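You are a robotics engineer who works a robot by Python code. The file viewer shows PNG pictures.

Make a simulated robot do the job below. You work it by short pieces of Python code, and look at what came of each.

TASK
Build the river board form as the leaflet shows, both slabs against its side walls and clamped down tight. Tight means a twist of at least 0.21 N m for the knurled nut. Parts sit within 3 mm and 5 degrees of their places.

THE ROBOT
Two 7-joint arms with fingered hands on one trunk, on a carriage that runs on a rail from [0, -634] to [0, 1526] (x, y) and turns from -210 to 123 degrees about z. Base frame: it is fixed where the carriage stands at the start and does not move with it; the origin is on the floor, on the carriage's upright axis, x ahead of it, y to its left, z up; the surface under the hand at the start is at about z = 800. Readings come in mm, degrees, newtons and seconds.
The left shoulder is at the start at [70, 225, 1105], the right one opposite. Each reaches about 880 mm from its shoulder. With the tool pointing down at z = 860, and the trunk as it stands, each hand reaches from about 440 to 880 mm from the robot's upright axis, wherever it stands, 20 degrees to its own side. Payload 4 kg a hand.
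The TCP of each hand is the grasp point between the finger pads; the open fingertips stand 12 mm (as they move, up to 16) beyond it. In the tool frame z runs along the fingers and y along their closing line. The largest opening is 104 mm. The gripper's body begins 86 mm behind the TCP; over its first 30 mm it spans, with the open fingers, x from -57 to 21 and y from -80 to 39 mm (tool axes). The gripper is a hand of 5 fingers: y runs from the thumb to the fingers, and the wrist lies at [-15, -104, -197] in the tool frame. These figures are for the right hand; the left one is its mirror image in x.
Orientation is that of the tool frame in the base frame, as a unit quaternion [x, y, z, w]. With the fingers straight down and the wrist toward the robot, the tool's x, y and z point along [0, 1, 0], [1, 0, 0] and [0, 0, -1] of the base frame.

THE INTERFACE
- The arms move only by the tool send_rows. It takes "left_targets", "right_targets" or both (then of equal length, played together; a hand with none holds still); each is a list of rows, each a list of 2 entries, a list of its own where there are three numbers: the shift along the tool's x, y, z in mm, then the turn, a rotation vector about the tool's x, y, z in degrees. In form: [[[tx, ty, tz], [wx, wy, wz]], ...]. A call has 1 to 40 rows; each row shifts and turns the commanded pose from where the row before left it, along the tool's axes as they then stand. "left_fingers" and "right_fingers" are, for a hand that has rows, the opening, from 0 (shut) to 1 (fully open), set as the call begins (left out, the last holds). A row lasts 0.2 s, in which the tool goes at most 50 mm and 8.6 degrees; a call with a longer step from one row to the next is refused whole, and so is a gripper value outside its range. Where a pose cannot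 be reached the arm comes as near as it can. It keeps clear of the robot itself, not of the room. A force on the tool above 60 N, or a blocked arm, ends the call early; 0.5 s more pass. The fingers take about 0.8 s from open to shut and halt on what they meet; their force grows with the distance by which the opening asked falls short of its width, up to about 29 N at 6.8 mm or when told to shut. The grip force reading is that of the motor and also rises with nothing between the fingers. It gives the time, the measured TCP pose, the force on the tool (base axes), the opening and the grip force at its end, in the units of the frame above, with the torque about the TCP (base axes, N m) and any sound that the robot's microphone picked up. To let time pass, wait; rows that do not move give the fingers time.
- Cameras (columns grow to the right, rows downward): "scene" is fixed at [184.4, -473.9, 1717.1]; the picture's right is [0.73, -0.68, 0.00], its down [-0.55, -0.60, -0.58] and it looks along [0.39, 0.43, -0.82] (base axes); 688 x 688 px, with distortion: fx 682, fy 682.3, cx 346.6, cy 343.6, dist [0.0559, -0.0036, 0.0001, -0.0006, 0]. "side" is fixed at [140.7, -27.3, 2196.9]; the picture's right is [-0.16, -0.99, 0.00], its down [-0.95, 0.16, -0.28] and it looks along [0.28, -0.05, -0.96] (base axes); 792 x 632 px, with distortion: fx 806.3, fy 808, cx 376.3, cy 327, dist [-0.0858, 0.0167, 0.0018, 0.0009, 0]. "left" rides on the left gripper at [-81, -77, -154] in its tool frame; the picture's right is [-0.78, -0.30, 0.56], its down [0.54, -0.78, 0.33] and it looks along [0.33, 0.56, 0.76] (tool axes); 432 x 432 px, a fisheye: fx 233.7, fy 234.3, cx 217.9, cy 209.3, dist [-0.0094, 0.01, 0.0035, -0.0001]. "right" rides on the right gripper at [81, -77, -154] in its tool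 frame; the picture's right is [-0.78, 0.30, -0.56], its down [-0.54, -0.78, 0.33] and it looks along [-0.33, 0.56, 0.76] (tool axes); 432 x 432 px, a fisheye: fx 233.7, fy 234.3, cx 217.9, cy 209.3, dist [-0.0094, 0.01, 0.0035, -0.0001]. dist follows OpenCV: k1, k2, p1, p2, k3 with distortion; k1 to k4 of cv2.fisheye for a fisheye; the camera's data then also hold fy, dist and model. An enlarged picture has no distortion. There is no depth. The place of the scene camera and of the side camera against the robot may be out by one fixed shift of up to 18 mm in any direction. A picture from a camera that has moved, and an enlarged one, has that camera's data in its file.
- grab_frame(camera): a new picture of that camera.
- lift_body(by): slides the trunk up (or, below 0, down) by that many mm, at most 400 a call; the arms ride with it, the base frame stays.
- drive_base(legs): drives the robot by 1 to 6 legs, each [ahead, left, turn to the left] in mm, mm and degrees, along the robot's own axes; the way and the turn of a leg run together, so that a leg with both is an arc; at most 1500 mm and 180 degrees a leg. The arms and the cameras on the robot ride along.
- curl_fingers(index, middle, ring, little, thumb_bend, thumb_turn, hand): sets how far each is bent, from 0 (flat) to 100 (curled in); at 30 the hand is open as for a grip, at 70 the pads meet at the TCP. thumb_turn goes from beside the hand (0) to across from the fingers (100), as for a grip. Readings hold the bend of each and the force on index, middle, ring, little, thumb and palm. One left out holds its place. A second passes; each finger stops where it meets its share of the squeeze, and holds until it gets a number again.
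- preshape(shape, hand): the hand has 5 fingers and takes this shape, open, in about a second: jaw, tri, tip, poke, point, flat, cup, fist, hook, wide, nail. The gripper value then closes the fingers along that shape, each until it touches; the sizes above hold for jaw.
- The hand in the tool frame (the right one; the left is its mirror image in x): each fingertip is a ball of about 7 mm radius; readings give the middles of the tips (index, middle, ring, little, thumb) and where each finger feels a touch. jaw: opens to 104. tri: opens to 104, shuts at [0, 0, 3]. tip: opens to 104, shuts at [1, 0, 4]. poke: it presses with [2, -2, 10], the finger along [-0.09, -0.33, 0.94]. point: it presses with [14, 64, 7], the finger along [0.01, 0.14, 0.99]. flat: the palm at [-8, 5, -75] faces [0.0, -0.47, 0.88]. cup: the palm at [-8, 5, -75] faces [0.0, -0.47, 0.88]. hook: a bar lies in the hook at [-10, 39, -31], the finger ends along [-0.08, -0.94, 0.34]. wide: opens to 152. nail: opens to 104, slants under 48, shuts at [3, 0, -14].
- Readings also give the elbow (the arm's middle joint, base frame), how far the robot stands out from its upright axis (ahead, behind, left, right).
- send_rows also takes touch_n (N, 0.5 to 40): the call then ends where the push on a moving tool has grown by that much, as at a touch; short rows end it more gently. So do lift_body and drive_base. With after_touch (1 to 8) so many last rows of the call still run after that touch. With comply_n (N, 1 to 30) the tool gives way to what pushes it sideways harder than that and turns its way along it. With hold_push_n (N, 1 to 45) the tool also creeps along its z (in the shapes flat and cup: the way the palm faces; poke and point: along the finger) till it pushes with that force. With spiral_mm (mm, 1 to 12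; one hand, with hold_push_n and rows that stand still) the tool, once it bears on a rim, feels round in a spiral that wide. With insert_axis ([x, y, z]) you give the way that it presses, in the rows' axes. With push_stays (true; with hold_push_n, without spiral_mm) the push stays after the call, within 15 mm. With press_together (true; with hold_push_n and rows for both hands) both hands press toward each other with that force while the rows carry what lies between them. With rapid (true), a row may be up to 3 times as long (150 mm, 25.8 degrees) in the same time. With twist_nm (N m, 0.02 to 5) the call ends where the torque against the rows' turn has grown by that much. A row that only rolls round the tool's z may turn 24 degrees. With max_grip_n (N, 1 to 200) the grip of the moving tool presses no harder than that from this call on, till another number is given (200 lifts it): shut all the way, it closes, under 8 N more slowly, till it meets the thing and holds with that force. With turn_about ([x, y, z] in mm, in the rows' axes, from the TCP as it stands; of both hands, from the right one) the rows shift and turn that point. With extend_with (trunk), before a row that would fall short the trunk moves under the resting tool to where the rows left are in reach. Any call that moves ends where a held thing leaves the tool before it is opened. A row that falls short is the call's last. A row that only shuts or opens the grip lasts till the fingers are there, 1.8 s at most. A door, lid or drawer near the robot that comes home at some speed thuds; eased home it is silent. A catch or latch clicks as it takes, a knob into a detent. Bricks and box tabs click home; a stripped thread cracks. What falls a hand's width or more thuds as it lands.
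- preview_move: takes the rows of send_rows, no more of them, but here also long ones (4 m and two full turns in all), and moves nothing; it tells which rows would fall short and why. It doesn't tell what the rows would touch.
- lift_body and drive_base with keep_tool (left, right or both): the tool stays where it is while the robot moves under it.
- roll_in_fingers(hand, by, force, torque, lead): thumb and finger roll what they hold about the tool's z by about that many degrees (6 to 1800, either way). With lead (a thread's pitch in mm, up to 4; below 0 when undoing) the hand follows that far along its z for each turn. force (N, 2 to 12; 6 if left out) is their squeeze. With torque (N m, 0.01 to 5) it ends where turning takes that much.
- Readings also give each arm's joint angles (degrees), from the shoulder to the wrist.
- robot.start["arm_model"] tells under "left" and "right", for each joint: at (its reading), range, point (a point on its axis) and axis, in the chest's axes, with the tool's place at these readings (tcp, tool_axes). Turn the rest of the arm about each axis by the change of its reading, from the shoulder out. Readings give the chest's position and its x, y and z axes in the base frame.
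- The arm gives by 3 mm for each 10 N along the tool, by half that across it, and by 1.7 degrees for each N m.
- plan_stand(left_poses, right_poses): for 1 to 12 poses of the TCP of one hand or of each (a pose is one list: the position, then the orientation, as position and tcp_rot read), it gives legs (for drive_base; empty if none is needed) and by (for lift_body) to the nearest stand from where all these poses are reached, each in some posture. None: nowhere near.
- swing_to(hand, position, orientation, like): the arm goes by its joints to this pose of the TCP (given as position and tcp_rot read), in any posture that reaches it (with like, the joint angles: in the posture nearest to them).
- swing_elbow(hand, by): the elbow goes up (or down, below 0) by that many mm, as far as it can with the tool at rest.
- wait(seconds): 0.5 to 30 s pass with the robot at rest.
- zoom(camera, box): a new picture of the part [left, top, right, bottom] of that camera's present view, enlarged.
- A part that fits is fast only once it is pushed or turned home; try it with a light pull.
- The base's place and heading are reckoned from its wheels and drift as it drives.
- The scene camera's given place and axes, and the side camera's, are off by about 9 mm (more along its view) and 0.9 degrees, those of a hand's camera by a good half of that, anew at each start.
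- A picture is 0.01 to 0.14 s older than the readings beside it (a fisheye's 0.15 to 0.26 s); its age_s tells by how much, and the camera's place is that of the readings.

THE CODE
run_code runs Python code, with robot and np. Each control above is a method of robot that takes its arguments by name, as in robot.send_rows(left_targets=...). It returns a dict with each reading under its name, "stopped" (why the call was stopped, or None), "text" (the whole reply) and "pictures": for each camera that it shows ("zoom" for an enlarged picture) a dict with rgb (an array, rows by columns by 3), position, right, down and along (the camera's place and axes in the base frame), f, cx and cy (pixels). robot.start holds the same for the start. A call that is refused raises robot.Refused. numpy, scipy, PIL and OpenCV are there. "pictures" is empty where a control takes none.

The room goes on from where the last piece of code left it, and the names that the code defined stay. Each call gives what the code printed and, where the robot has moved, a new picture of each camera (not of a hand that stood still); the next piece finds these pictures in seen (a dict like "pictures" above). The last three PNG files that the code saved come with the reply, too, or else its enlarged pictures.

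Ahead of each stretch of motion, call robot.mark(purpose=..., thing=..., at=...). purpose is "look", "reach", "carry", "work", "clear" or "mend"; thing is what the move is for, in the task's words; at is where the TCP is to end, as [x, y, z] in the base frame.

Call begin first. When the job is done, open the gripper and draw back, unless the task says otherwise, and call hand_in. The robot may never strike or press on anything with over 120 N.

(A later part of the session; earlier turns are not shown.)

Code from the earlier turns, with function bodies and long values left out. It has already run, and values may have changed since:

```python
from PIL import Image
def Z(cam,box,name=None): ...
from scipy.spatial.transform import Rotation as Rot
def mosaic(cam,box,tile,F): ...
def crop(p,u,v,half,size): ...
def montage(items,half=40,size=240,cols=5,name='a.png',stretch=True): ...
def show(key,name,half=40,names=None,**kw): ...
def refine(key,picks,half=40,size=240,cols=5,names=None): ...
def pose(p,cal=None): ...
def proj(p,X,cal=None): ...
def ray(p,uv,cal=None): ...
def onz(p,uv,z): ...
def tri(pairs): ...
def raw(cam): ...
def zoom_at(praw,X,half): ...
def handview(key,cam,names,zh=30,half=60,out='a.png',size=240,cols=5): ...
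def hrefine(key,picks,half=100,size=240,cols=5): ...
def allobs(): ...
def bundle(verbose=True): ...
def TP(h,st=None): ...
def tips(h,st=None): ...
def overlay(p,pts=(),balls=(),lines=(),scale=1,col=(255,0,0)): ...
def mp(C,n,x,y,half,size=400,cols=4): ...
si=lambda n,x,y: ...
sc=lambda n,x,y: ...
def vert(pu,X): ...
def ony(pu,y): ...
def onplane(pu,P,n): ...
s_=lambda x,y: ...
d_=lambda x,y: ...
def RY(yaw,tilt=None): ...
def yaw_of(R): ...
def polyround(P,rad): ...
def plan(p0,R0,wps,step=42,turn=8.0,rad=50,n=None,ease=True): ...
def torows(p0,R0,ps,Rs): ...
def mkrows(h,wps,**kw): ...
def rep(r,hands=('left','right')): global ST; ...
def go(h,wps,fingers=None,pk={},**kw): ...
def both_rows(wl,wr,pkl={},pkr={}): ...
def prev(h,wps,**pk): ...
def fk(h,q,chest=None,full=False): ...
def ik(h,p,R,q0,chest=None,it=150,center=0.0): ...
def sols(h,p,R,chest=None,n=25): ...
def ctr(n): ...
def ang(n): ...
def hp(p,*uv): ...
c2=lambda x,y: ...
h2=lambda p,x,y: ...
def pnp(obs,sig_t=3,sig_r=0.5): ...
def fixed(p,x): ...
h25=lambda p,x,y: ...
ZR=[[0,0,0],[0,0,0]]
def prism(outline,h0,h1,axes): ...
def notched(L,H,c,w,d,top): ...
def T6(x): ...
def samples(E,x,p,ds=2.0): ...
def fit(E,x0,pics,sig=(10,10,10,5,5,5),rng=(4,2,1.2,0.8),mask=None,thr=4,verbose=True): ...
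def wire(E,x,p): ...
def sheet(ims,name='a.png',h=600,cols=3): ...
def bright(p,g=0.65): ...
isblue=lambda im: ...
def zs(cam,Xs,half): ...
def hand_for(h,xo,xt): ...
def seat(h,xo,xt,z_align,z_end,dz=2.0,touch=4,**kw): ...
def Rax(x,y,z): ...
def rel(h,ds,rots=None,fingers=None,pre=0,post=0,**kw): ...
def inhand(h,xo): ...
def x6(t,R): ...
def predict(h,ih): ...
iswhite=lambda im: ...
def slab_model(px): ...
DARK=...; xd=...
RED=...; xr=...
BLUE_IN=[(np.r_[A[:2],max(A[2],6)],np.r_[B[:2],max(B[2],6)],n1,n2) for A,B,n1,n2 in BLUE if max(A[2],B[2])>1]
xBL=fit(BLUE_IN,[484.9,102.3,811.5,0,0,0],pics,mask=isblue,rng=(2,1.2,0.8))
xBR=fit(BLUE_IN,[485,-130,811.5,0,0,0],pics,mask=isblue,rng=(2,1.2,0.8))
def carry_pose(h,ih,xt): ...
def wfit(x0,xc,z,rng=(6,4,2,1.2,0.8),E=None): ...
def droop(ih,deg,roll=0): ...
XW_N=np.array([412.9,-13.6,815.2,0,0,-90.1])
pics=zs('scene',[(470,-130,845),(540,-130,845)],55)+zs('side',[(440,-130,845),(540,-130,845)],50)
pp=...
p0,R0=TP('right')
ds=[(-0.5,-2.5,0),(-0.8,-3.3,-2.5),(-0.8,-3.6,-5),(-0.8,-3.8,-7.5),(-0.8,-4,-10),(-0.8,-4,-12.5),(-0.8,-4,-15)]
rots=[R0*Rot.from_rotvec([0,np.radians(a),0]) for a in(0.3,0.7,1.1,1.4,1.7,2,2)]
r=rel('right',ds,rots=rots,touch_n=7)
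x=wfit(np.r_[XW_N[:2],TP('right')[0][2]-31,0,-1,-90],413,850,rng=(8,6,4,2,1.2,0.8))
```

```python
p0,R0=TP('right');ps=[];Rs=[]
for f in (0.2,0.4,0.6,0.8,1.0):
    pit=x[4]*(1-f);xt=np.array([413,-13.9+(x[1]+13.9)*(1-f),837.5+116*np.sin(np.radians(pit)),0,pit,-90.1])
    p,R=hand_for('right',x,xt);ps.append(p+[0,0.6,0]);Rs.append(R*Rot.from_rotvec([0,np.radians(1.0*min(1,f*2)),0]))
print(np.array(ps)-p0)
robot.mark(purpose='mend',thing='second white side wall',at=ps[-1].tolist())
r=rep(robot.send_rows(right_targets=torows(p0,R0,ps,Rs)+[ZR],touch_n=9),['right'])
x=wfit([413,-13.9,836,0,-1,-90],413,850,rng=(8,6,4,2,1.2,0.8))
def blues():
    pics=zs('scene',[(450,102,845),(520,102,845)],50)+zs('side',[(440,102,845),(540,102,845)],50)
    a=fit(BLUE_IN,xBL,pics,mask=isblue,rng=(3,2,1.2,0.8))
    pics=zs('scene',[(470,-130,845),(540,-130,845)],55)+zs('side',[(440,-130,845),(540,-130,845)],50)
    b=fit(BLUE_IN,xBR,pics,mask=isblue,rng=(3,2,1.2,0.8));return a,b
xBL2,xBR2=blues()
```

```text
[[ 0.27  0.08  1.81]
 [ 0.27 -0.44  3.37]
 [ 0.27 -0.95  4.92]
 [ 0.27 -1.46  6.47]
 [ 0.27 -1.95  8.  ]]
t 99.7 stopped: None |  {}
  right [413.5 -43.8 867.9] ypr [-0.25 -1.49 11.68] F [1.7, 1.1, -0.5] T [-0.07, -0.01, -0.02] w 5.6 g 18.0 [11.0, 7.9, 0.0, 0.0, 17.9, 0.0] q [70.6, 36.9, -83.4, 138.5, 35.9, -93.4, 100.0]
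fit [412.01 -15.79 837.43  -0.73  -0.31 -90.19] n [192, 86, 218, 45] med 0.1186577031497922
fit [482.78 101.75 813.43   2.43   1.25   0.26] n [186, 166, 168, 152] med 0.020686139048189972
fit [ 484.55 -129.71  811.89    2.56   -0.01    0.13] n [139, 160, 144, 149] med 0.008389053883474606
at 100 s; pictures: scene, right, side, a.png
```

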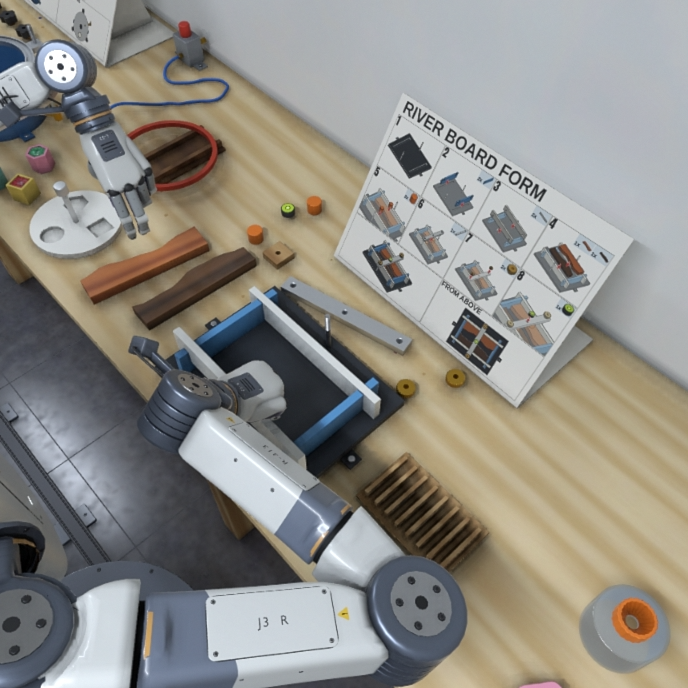

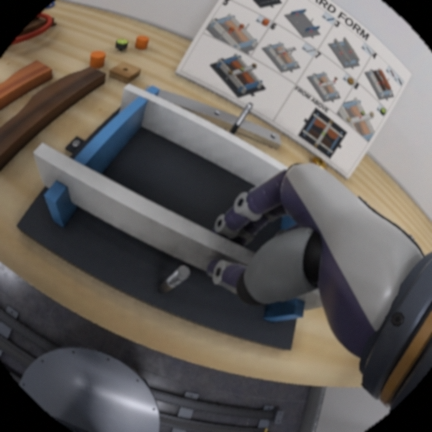

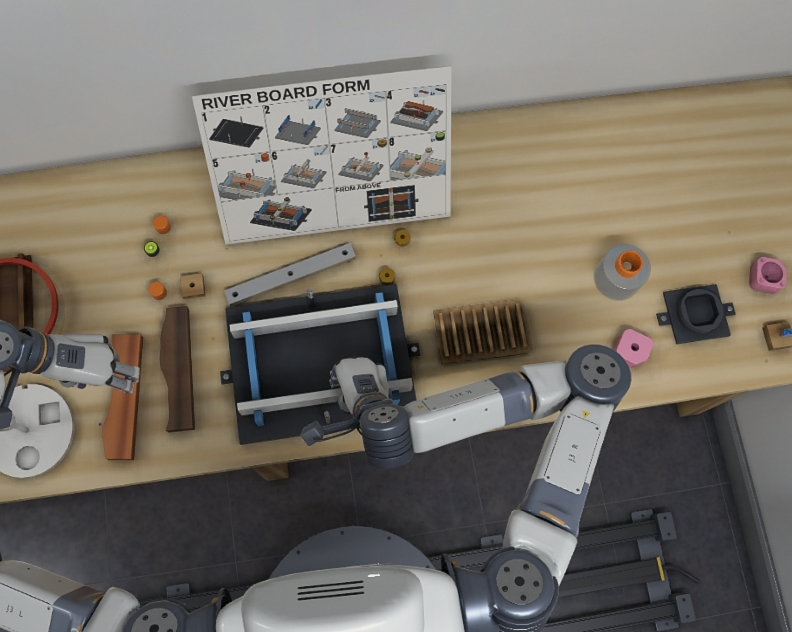

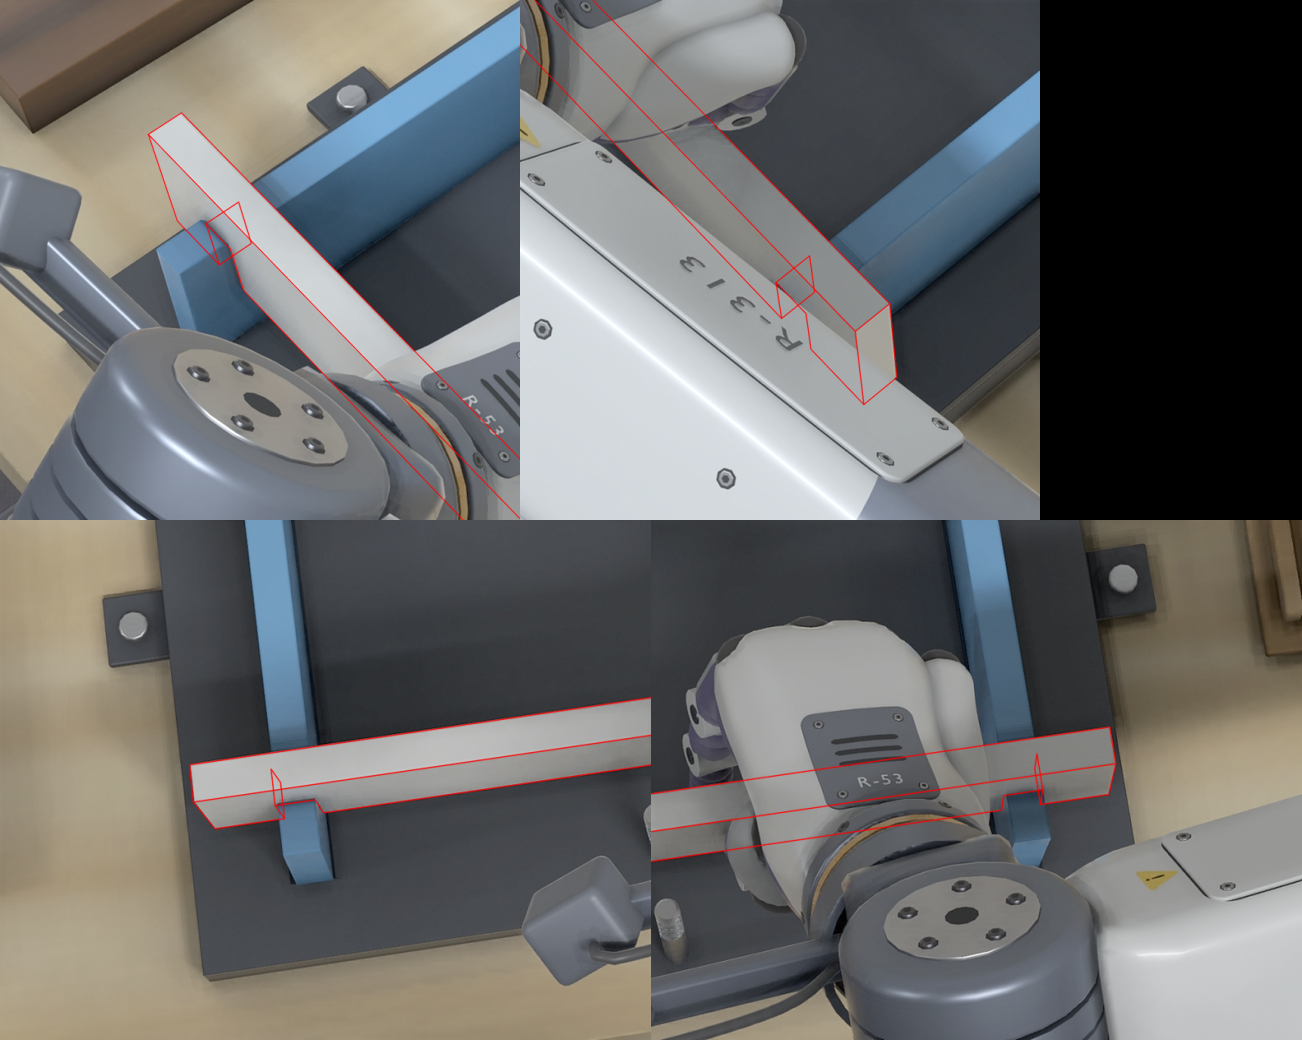

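```python
r=rel('right',[(0.8,0.9,0),(1.6,1.8,0)],post=2,touch_n=9)
x=wfit(x,413,850,rng=(4,2,1.2,0.8));xBL2,xBR2=blues()
```

```text
t 100.6 stopped: None |  {'left_mean force': [-0.02, -0.44, 0.23], 'right_mean force': [0.19, 0.1, -1.21]}
  right [415.  -42.4 866.9] ypr [-0.33 -1.5  11.85] F [-1.5, -1.4, -0.6] T [-0.05, -0.01, -0.01] w 5.6 g 17.7 [11.1, 7.4, 0.1, 0.0, 18.9, 0.1] q [70.5, 36.6, -83.4, 138.0, 35.8, -93.2, 99.9]
fit [413.42 -13.93 838.36  -0.39   2.38 -89.56] n [198, 66, 233, 42] med 0.11915346084683545
fit [482.78 101.78 813.15   0.16   1.27   0.26] n [188, 166, 163, 151] med 0.029687165300643407
fit [ 484.69 -129.71  811.64    0.22   -0.12    0.12] n [140, 160, 150, 155] med 0.012558258455413767
at 101 s; pictures: scene, side, a.png
```

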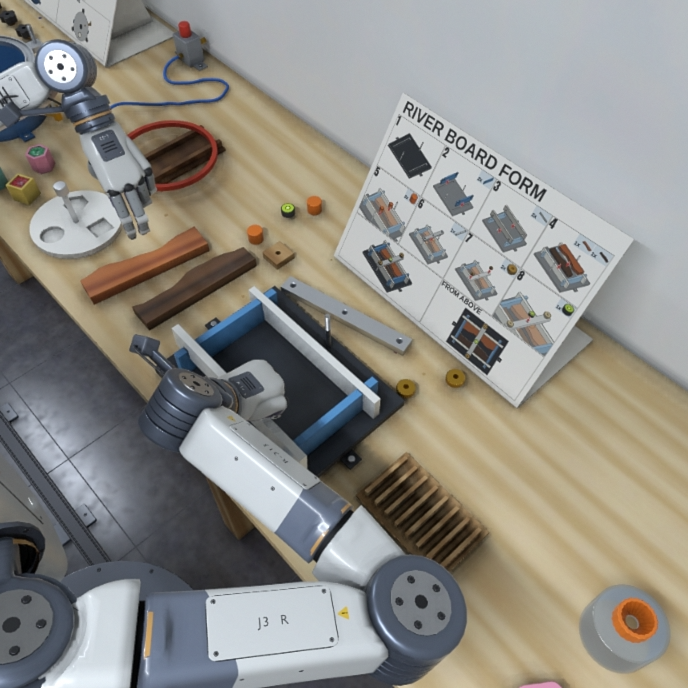

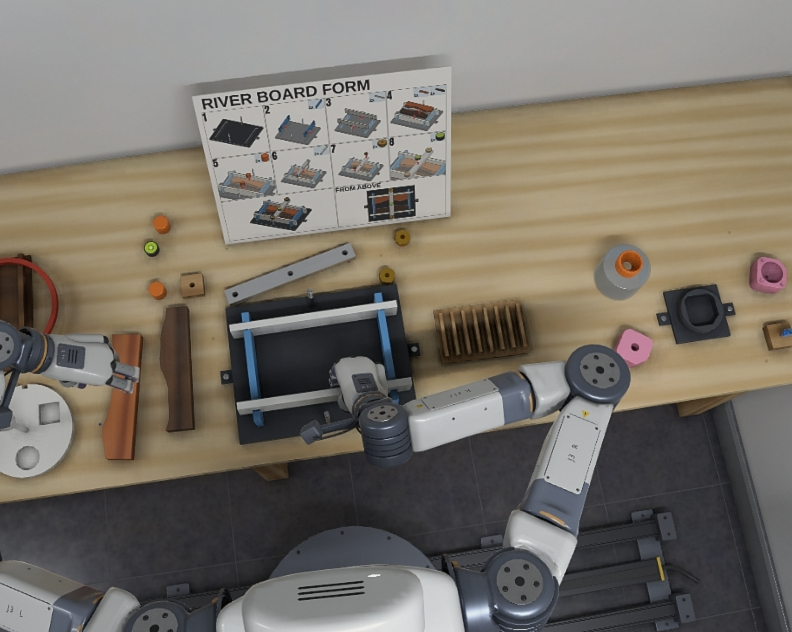

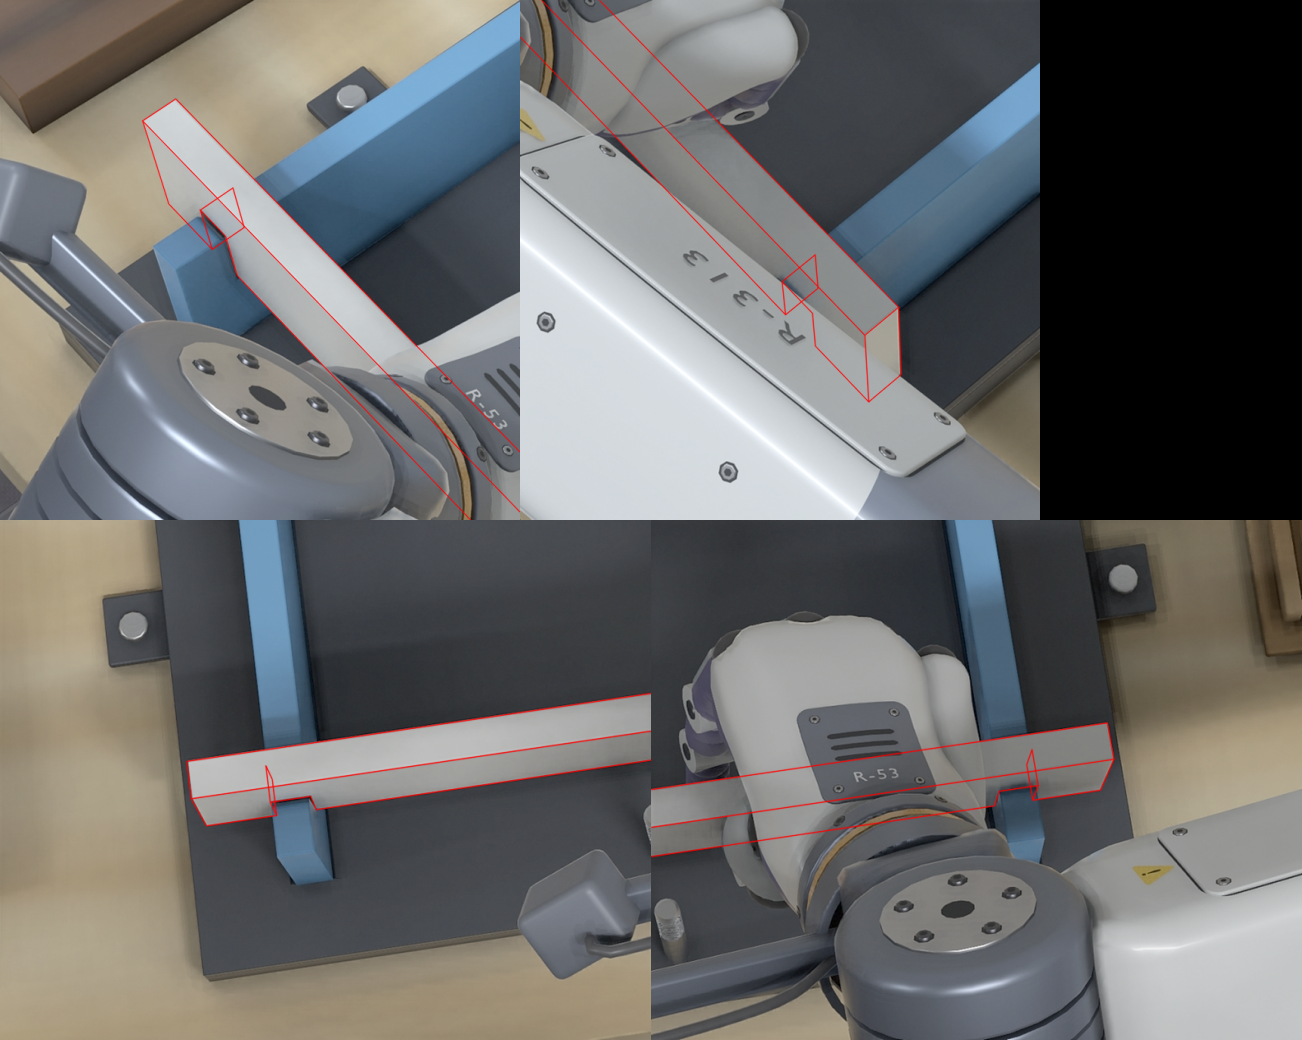

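```python
r=rel('right',[(0,-0.3,-2),(0,-0.3,-4),(0,-0.3,-6),(0,-0.3,-8),(0,-0.3,-10)],post=1,touch_n=4)
x=wfit(x-[0,0,8,0,0,0],413,850,rng=(8,6,4,2,1.2,0.8));xBL2,xBR2=blues()
```

```text
t 102.2 stopped: None |  {}
  right [415.1 -41.9 857.6] ypr [-0.17 -1.48 12.02] F [0.1, -0.6, -2.6] T [0.02, -0.02, -0.05] w 5.3 g 18.1 [10.3, 6.9, 0.1, 0.0, 17.1, 0.0] q [69.2, 36.9, -84.4, 137.7, 33.9, -92.2, 99.8]
fit [412.92 -14.69 828.76  -1.13   2.57 -89.76] n [187, 83, 211, 35] med 0.13013206321765136
fit [482.75 101.69 813.17   0.49   1.23   0.3 ] n [191, 168, 167, 147] med 0.014547719671527758
fit [ 484.81 -129.65  811.81    1.53   -0.09    0.16] n [153, 159, 157, 150] med 0.006477277396364944
at 102 s; pictures: scene, right, side, a.png
```

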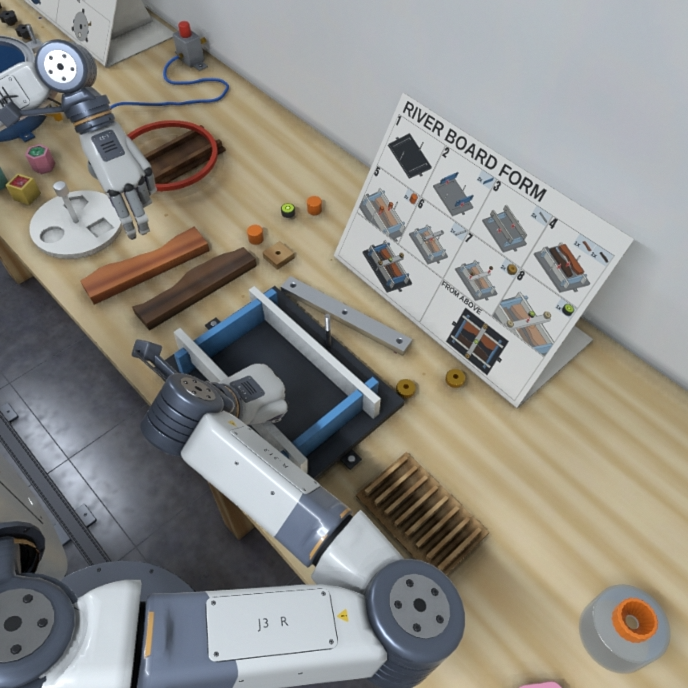

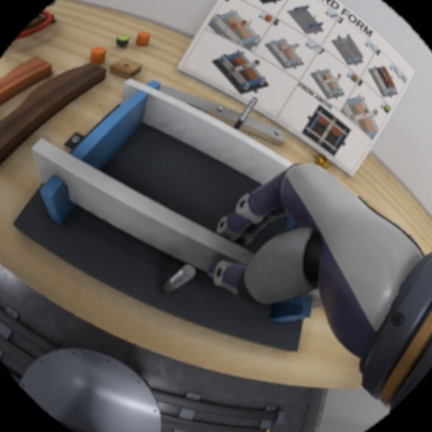

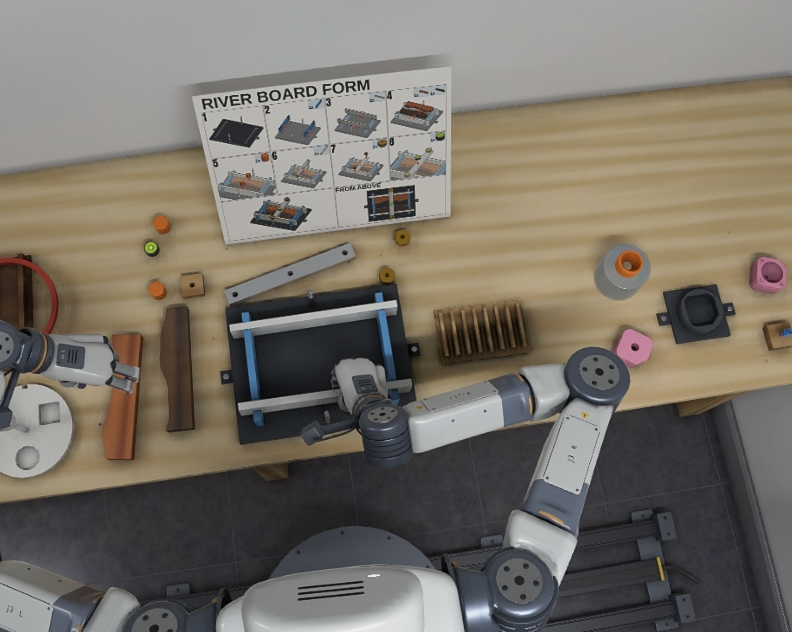

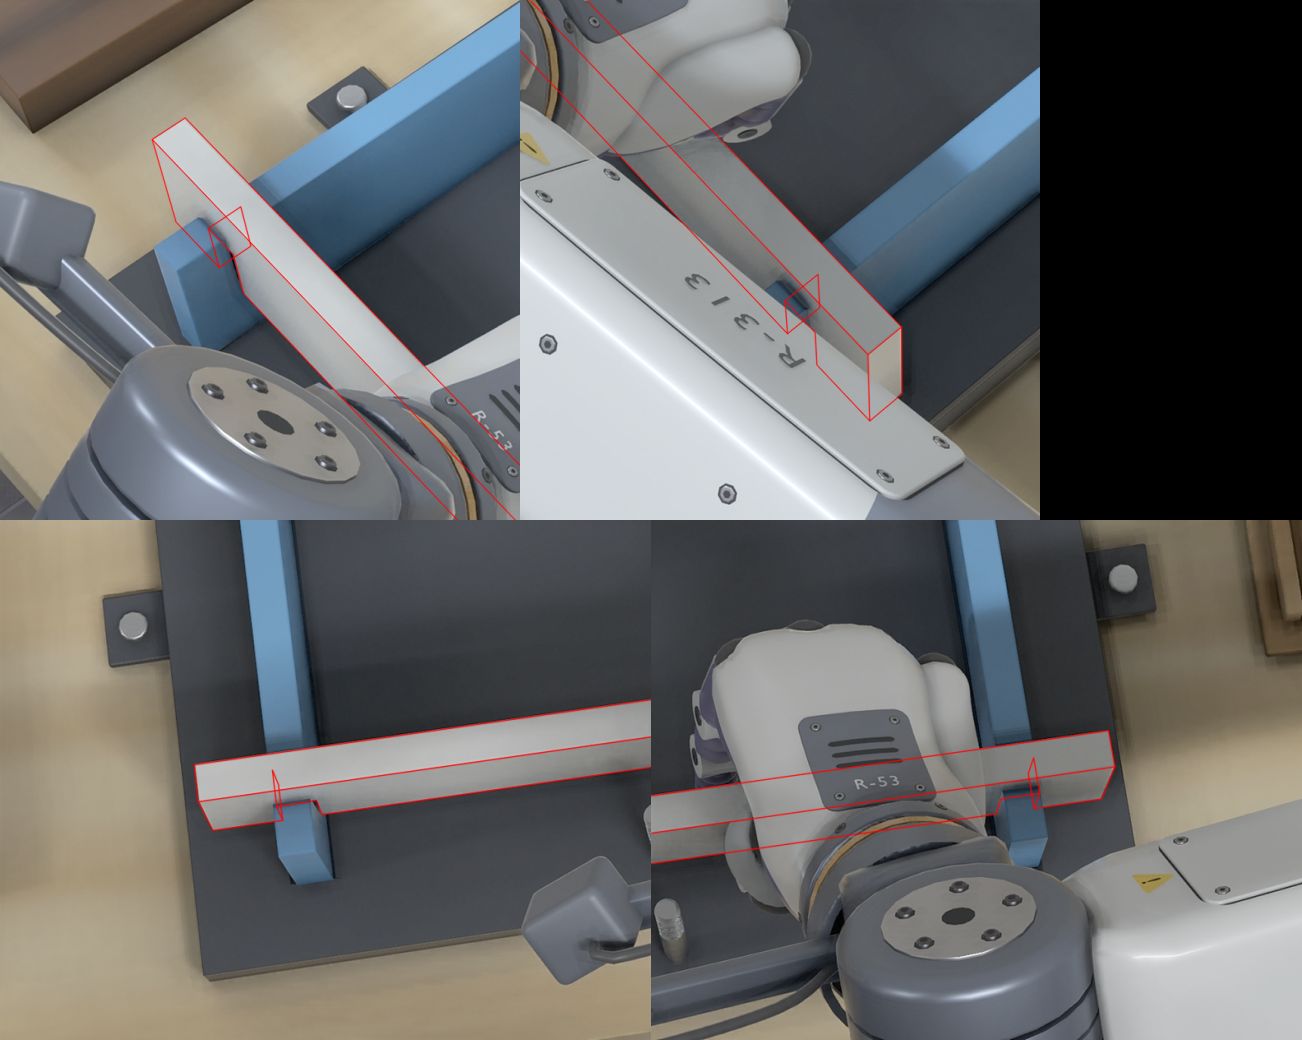

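```python
p0,R0=TP('right')
ds=[(0.8,0.3,-1.5),(1.6,0.6,-3),(2.4,0.9,-4.5),(3,1.2,-6)]
rots=[Rot.from_euler('z',-0.4*k,degrees=True)*R0*Rot.from_rotvec([0,np.radians(-0.5*k),0]) for k in(1,2,3,4)]
r=rel('right',ds,rots=rots,post=2,touch_n=10)
x=wfit(x-[0,0,6,0,2,0],413,850,rng=(8,6,4,2,1.2,0.8));xBL2,xBR2=blues()
```

```text
t 103.5 stopped: None |  {'left_mean force': [-0.21, 0.01, -0.31], 'right_mean force': [-3.23, -0.37, -0.26]}
  right [415.9 -40.  852.5] ypr [-1.57 -1.6   9.55] F [-3.7, 0.4, -0.9] T [-0.02, 0.03, -0.04] w 5.0 g 17.7 [9.7, 6.2, 0.0, 0.0, 19.1, 0.1] q [69.4, 34.4, -85.3, 136.3, 33.6, -95.5, 100.4]
fit [414.86 -13.64 821.59   0.16  -0.69 -90.1 ] n [162, 67, 175, 20] med 0.12515795036146266
fit [485.3  102.25 811.19   0.12   0.04  -0.02] n [189, 175, 169, 152] med 0.08415439700867111
fit [ 484.83 -129.29  811.59    0.24   -0.16   -0.07] n [154, 166, 163, 158] med 0.008489054729431287
at 104 s; pictures: scene, right, side, a.png
```

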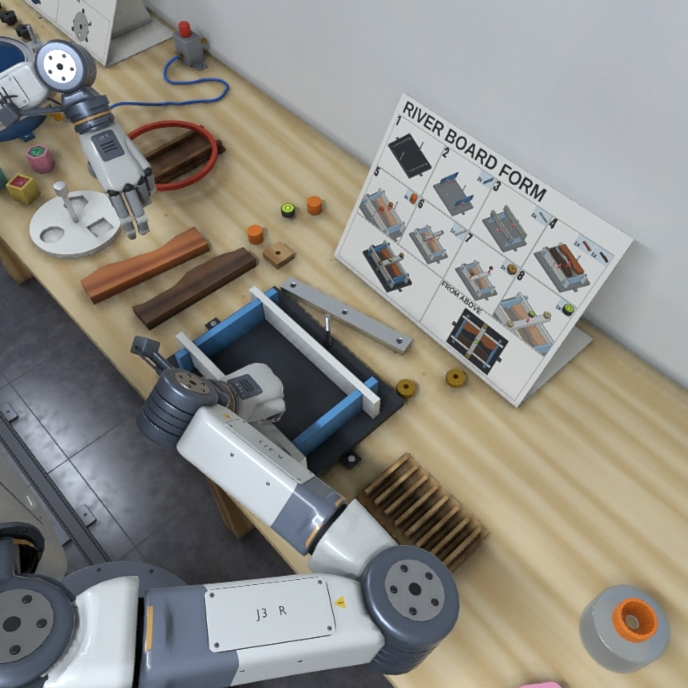

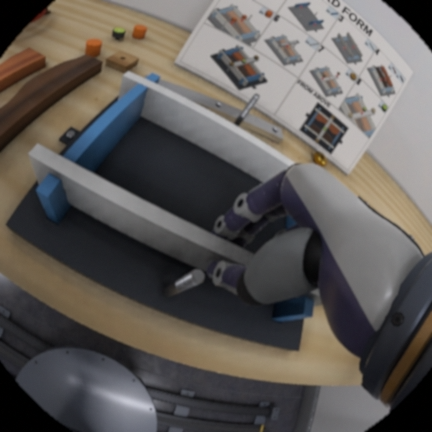

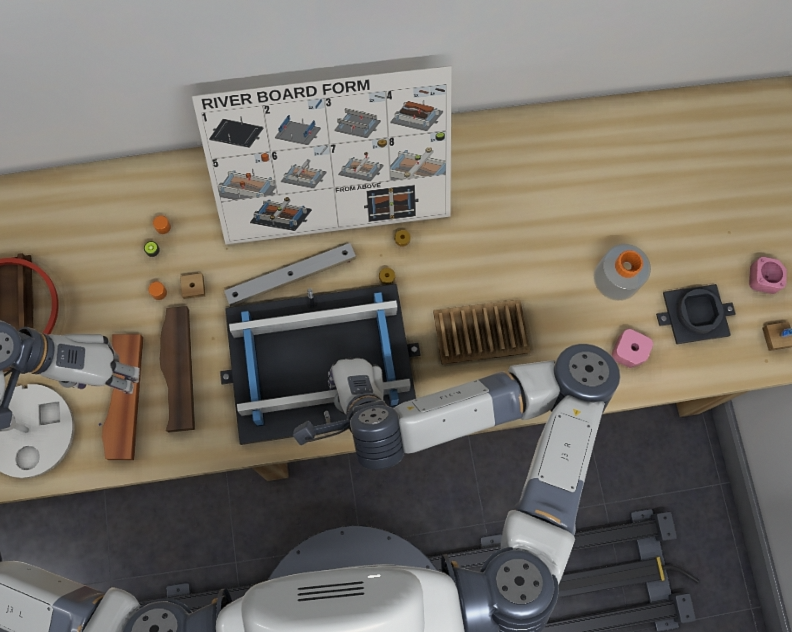

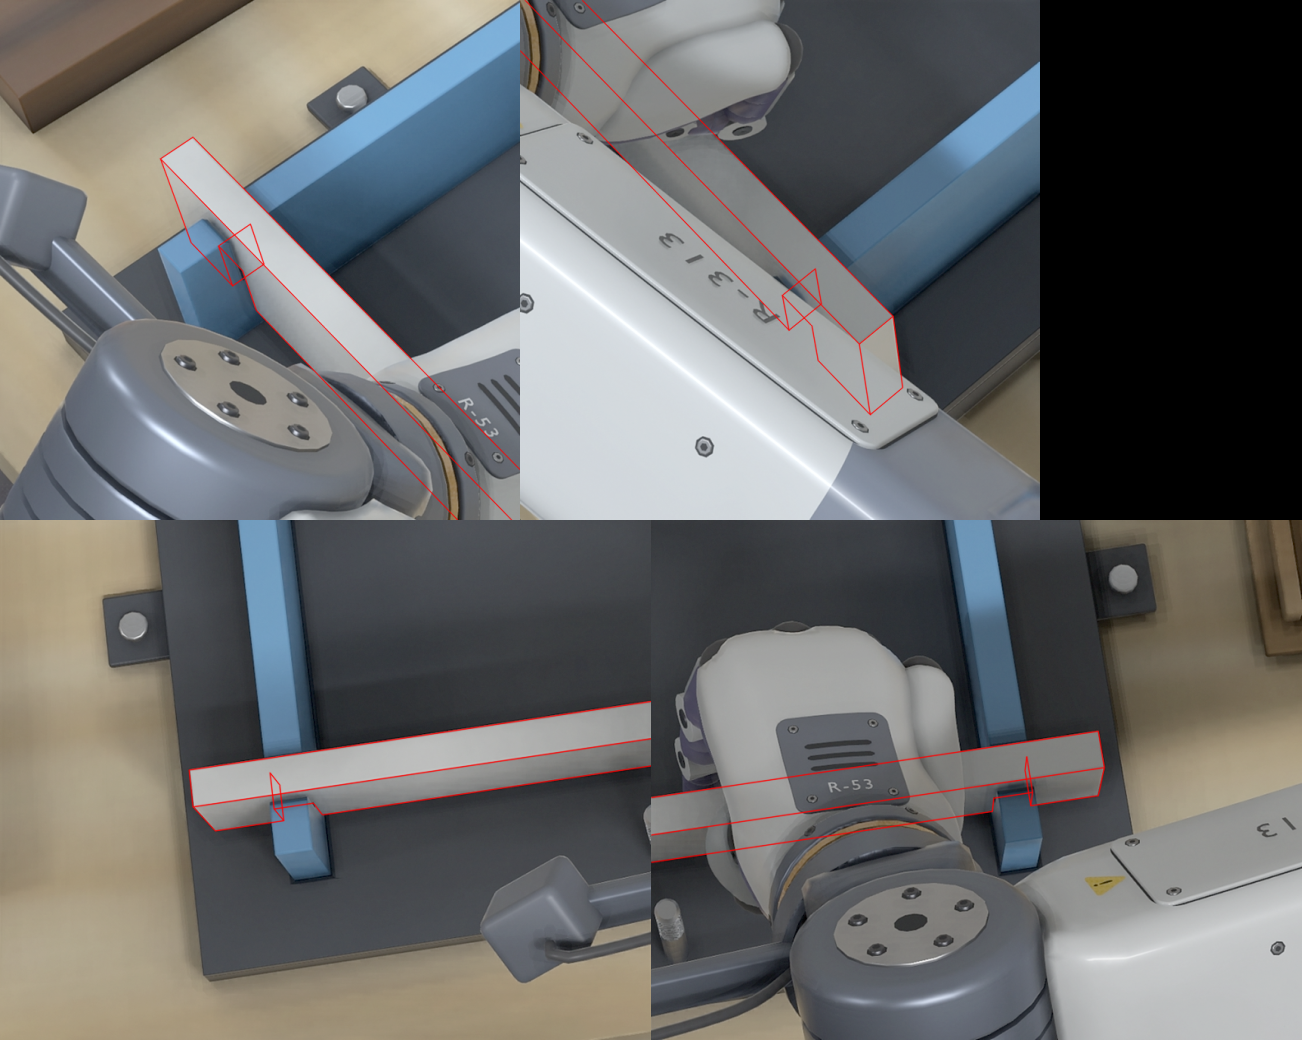

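```python
p0,R0=TP('right')
robot.mark(purpose='work',thing='second white side wall',at=[415,-40,845])
ds=[(-1.2,0,-1.5),(-1.4,0,-3.5),(-1.4,0,-5.5),(-1.4,0,-7.5),(-1.4,0,-9),(-1.4,0,-10.5)]
r=rel('right',ds,rots=[Rot.from_euler('z',0.8,degrees=True)*R0]*6,touch_n=7)
x=wfit([413.5,-13.7,815,0,0,-90],413,850,rng=(6,4,2,1.2,0.8));xBL2,xBR2=blues()
```

```text
t 105.4 stopped: stopped in row 6 (right hand): the force on the tool changed by as much as was asked; the commanded pose now lies on the row's line, as far along as the tool got |  {}
  right [415.5 -40.7 845.3] ypr [-1.25 -1.57  9.56] F [-0.9, -0.2, 1.5] T [-0.05, 0.0, -0.02] w 4.9 g 17.9 [11.1, 7.2, 0.0, 0.1, 18.5, 0.0] q [68.5, 35.0, -85.9, 136.2, 32.2, -94.5, 99.9]
fit [414.67 -14.73 815.1   -0.06  -0.31 -90.11] n [151, 81, 165, 27] med 0.12512704541824515
fit [485.34 101.8  811.18   0.12   0.02   0.18] n [201, 176, 171, 153] med 0.08723845361300282
fit [ 484.77 -129.69  811.63    0.27   -0.12    0.12] n [162, 163, 170, 160] med 0.009717928830471276
at 105 s; pictures: scene, right, side, a.png
```

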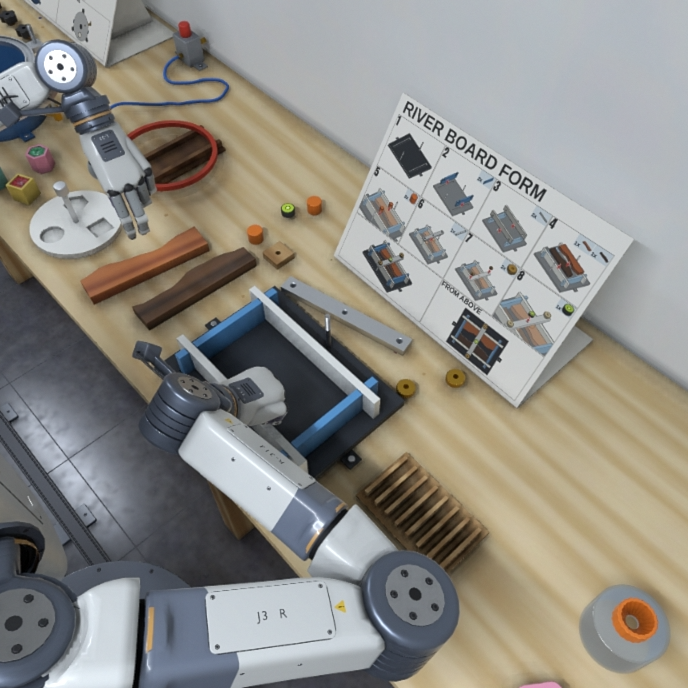

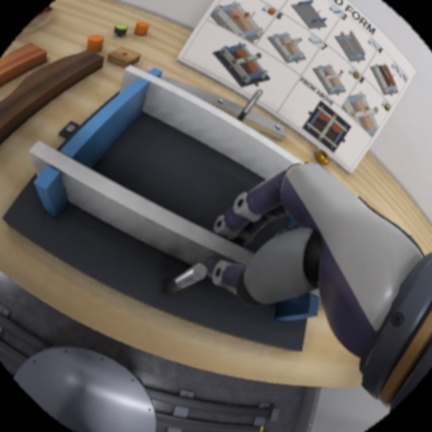

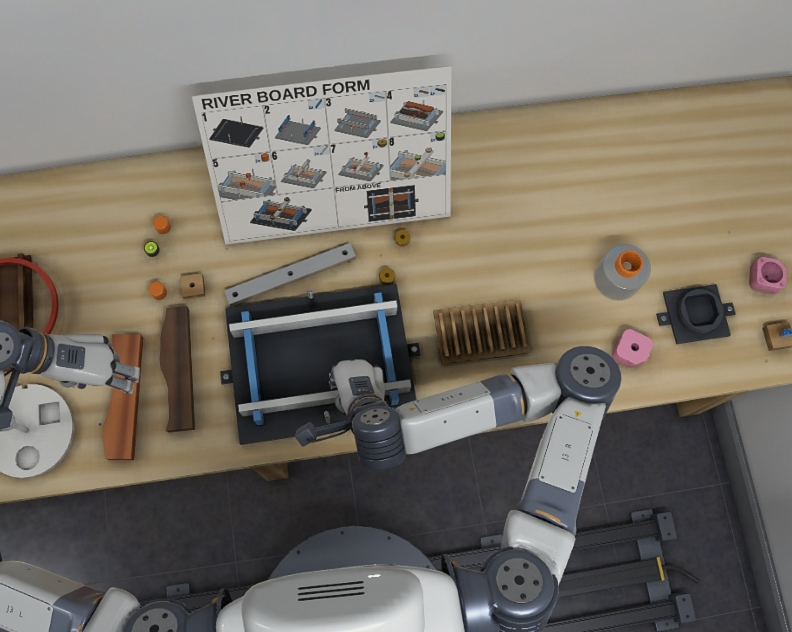

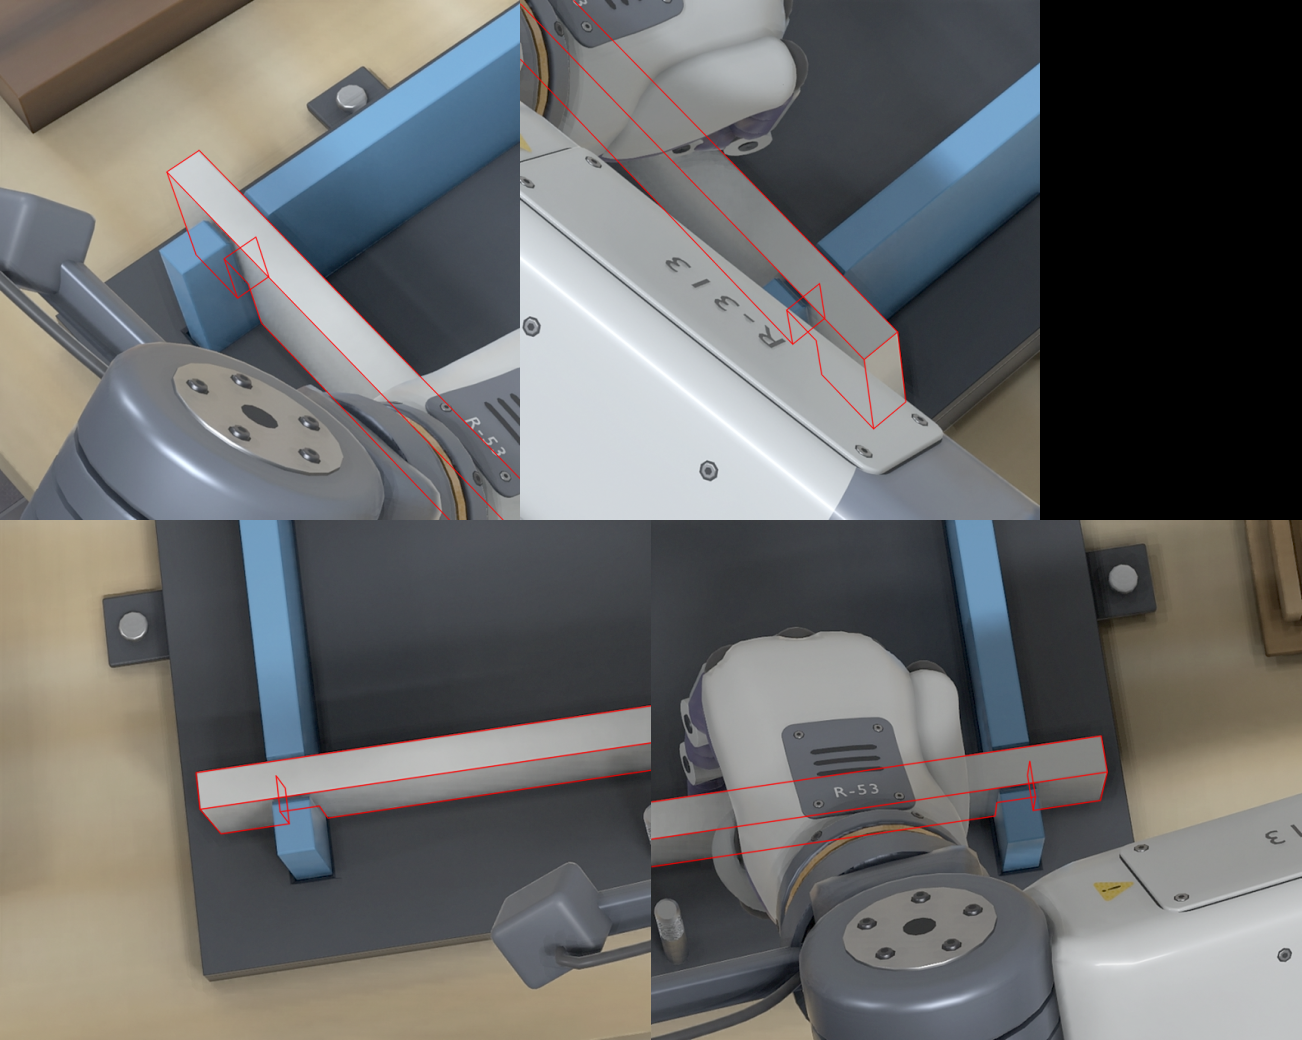

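```python
isred=lambda im:(im[...,0].astype(int)-im[...,1]>28)&(im[...,0]>1.38*im[...,1])
isdark=lambda im:(im[...,0].astype(int)-im[...,2]>5)&(im[...,1]<92)&(im[...,0]>1.12*im[...,1])
def slabfit(E,x0,mask,rng=(3,2,1.2,0.8),extra=(),show=True,sig=(10,10,10,5,5,5)):
    t,R=T6(x0);P=[t+R.apply([s,22,10]) for s in(-62,62)]
    pics=zs('scene',P,52)+zs('side',P,52)+list(extra)
    x=fit(E,x0,pics,mask=mask,rng=rng,sig=sig)
    if show: sheet([overlay(bright(p),lines=wire(E,x,p)) for p in pics],cols=2 if len(pics)<5 else 3,h=520,name=show if isinstance(show,str) else 'a.png')
    return x
xr=slabfit(RED,xr,isred,show='a.png');xd=slabfit(DARK,xd,isdark,show='b.png')
pk=dict(Z('left',[140,140,270,320]),cam='left');Image.fromarray(pk['rgb']).resize((864,864),Image.LANCZOS).save('c.png')
```

```text
fit [471.56 309.59 799.72   0.63  -0.22  -8.59] n [192, 164, 151, 115] med 0.021467472682367823
fit [510.01 212.36 800.     0.28  -0.13  -2.52] n [272, 255, 260, 230] med 0.13483578784386582
at 105 s; pictures: a.png, b.png, c.png
```

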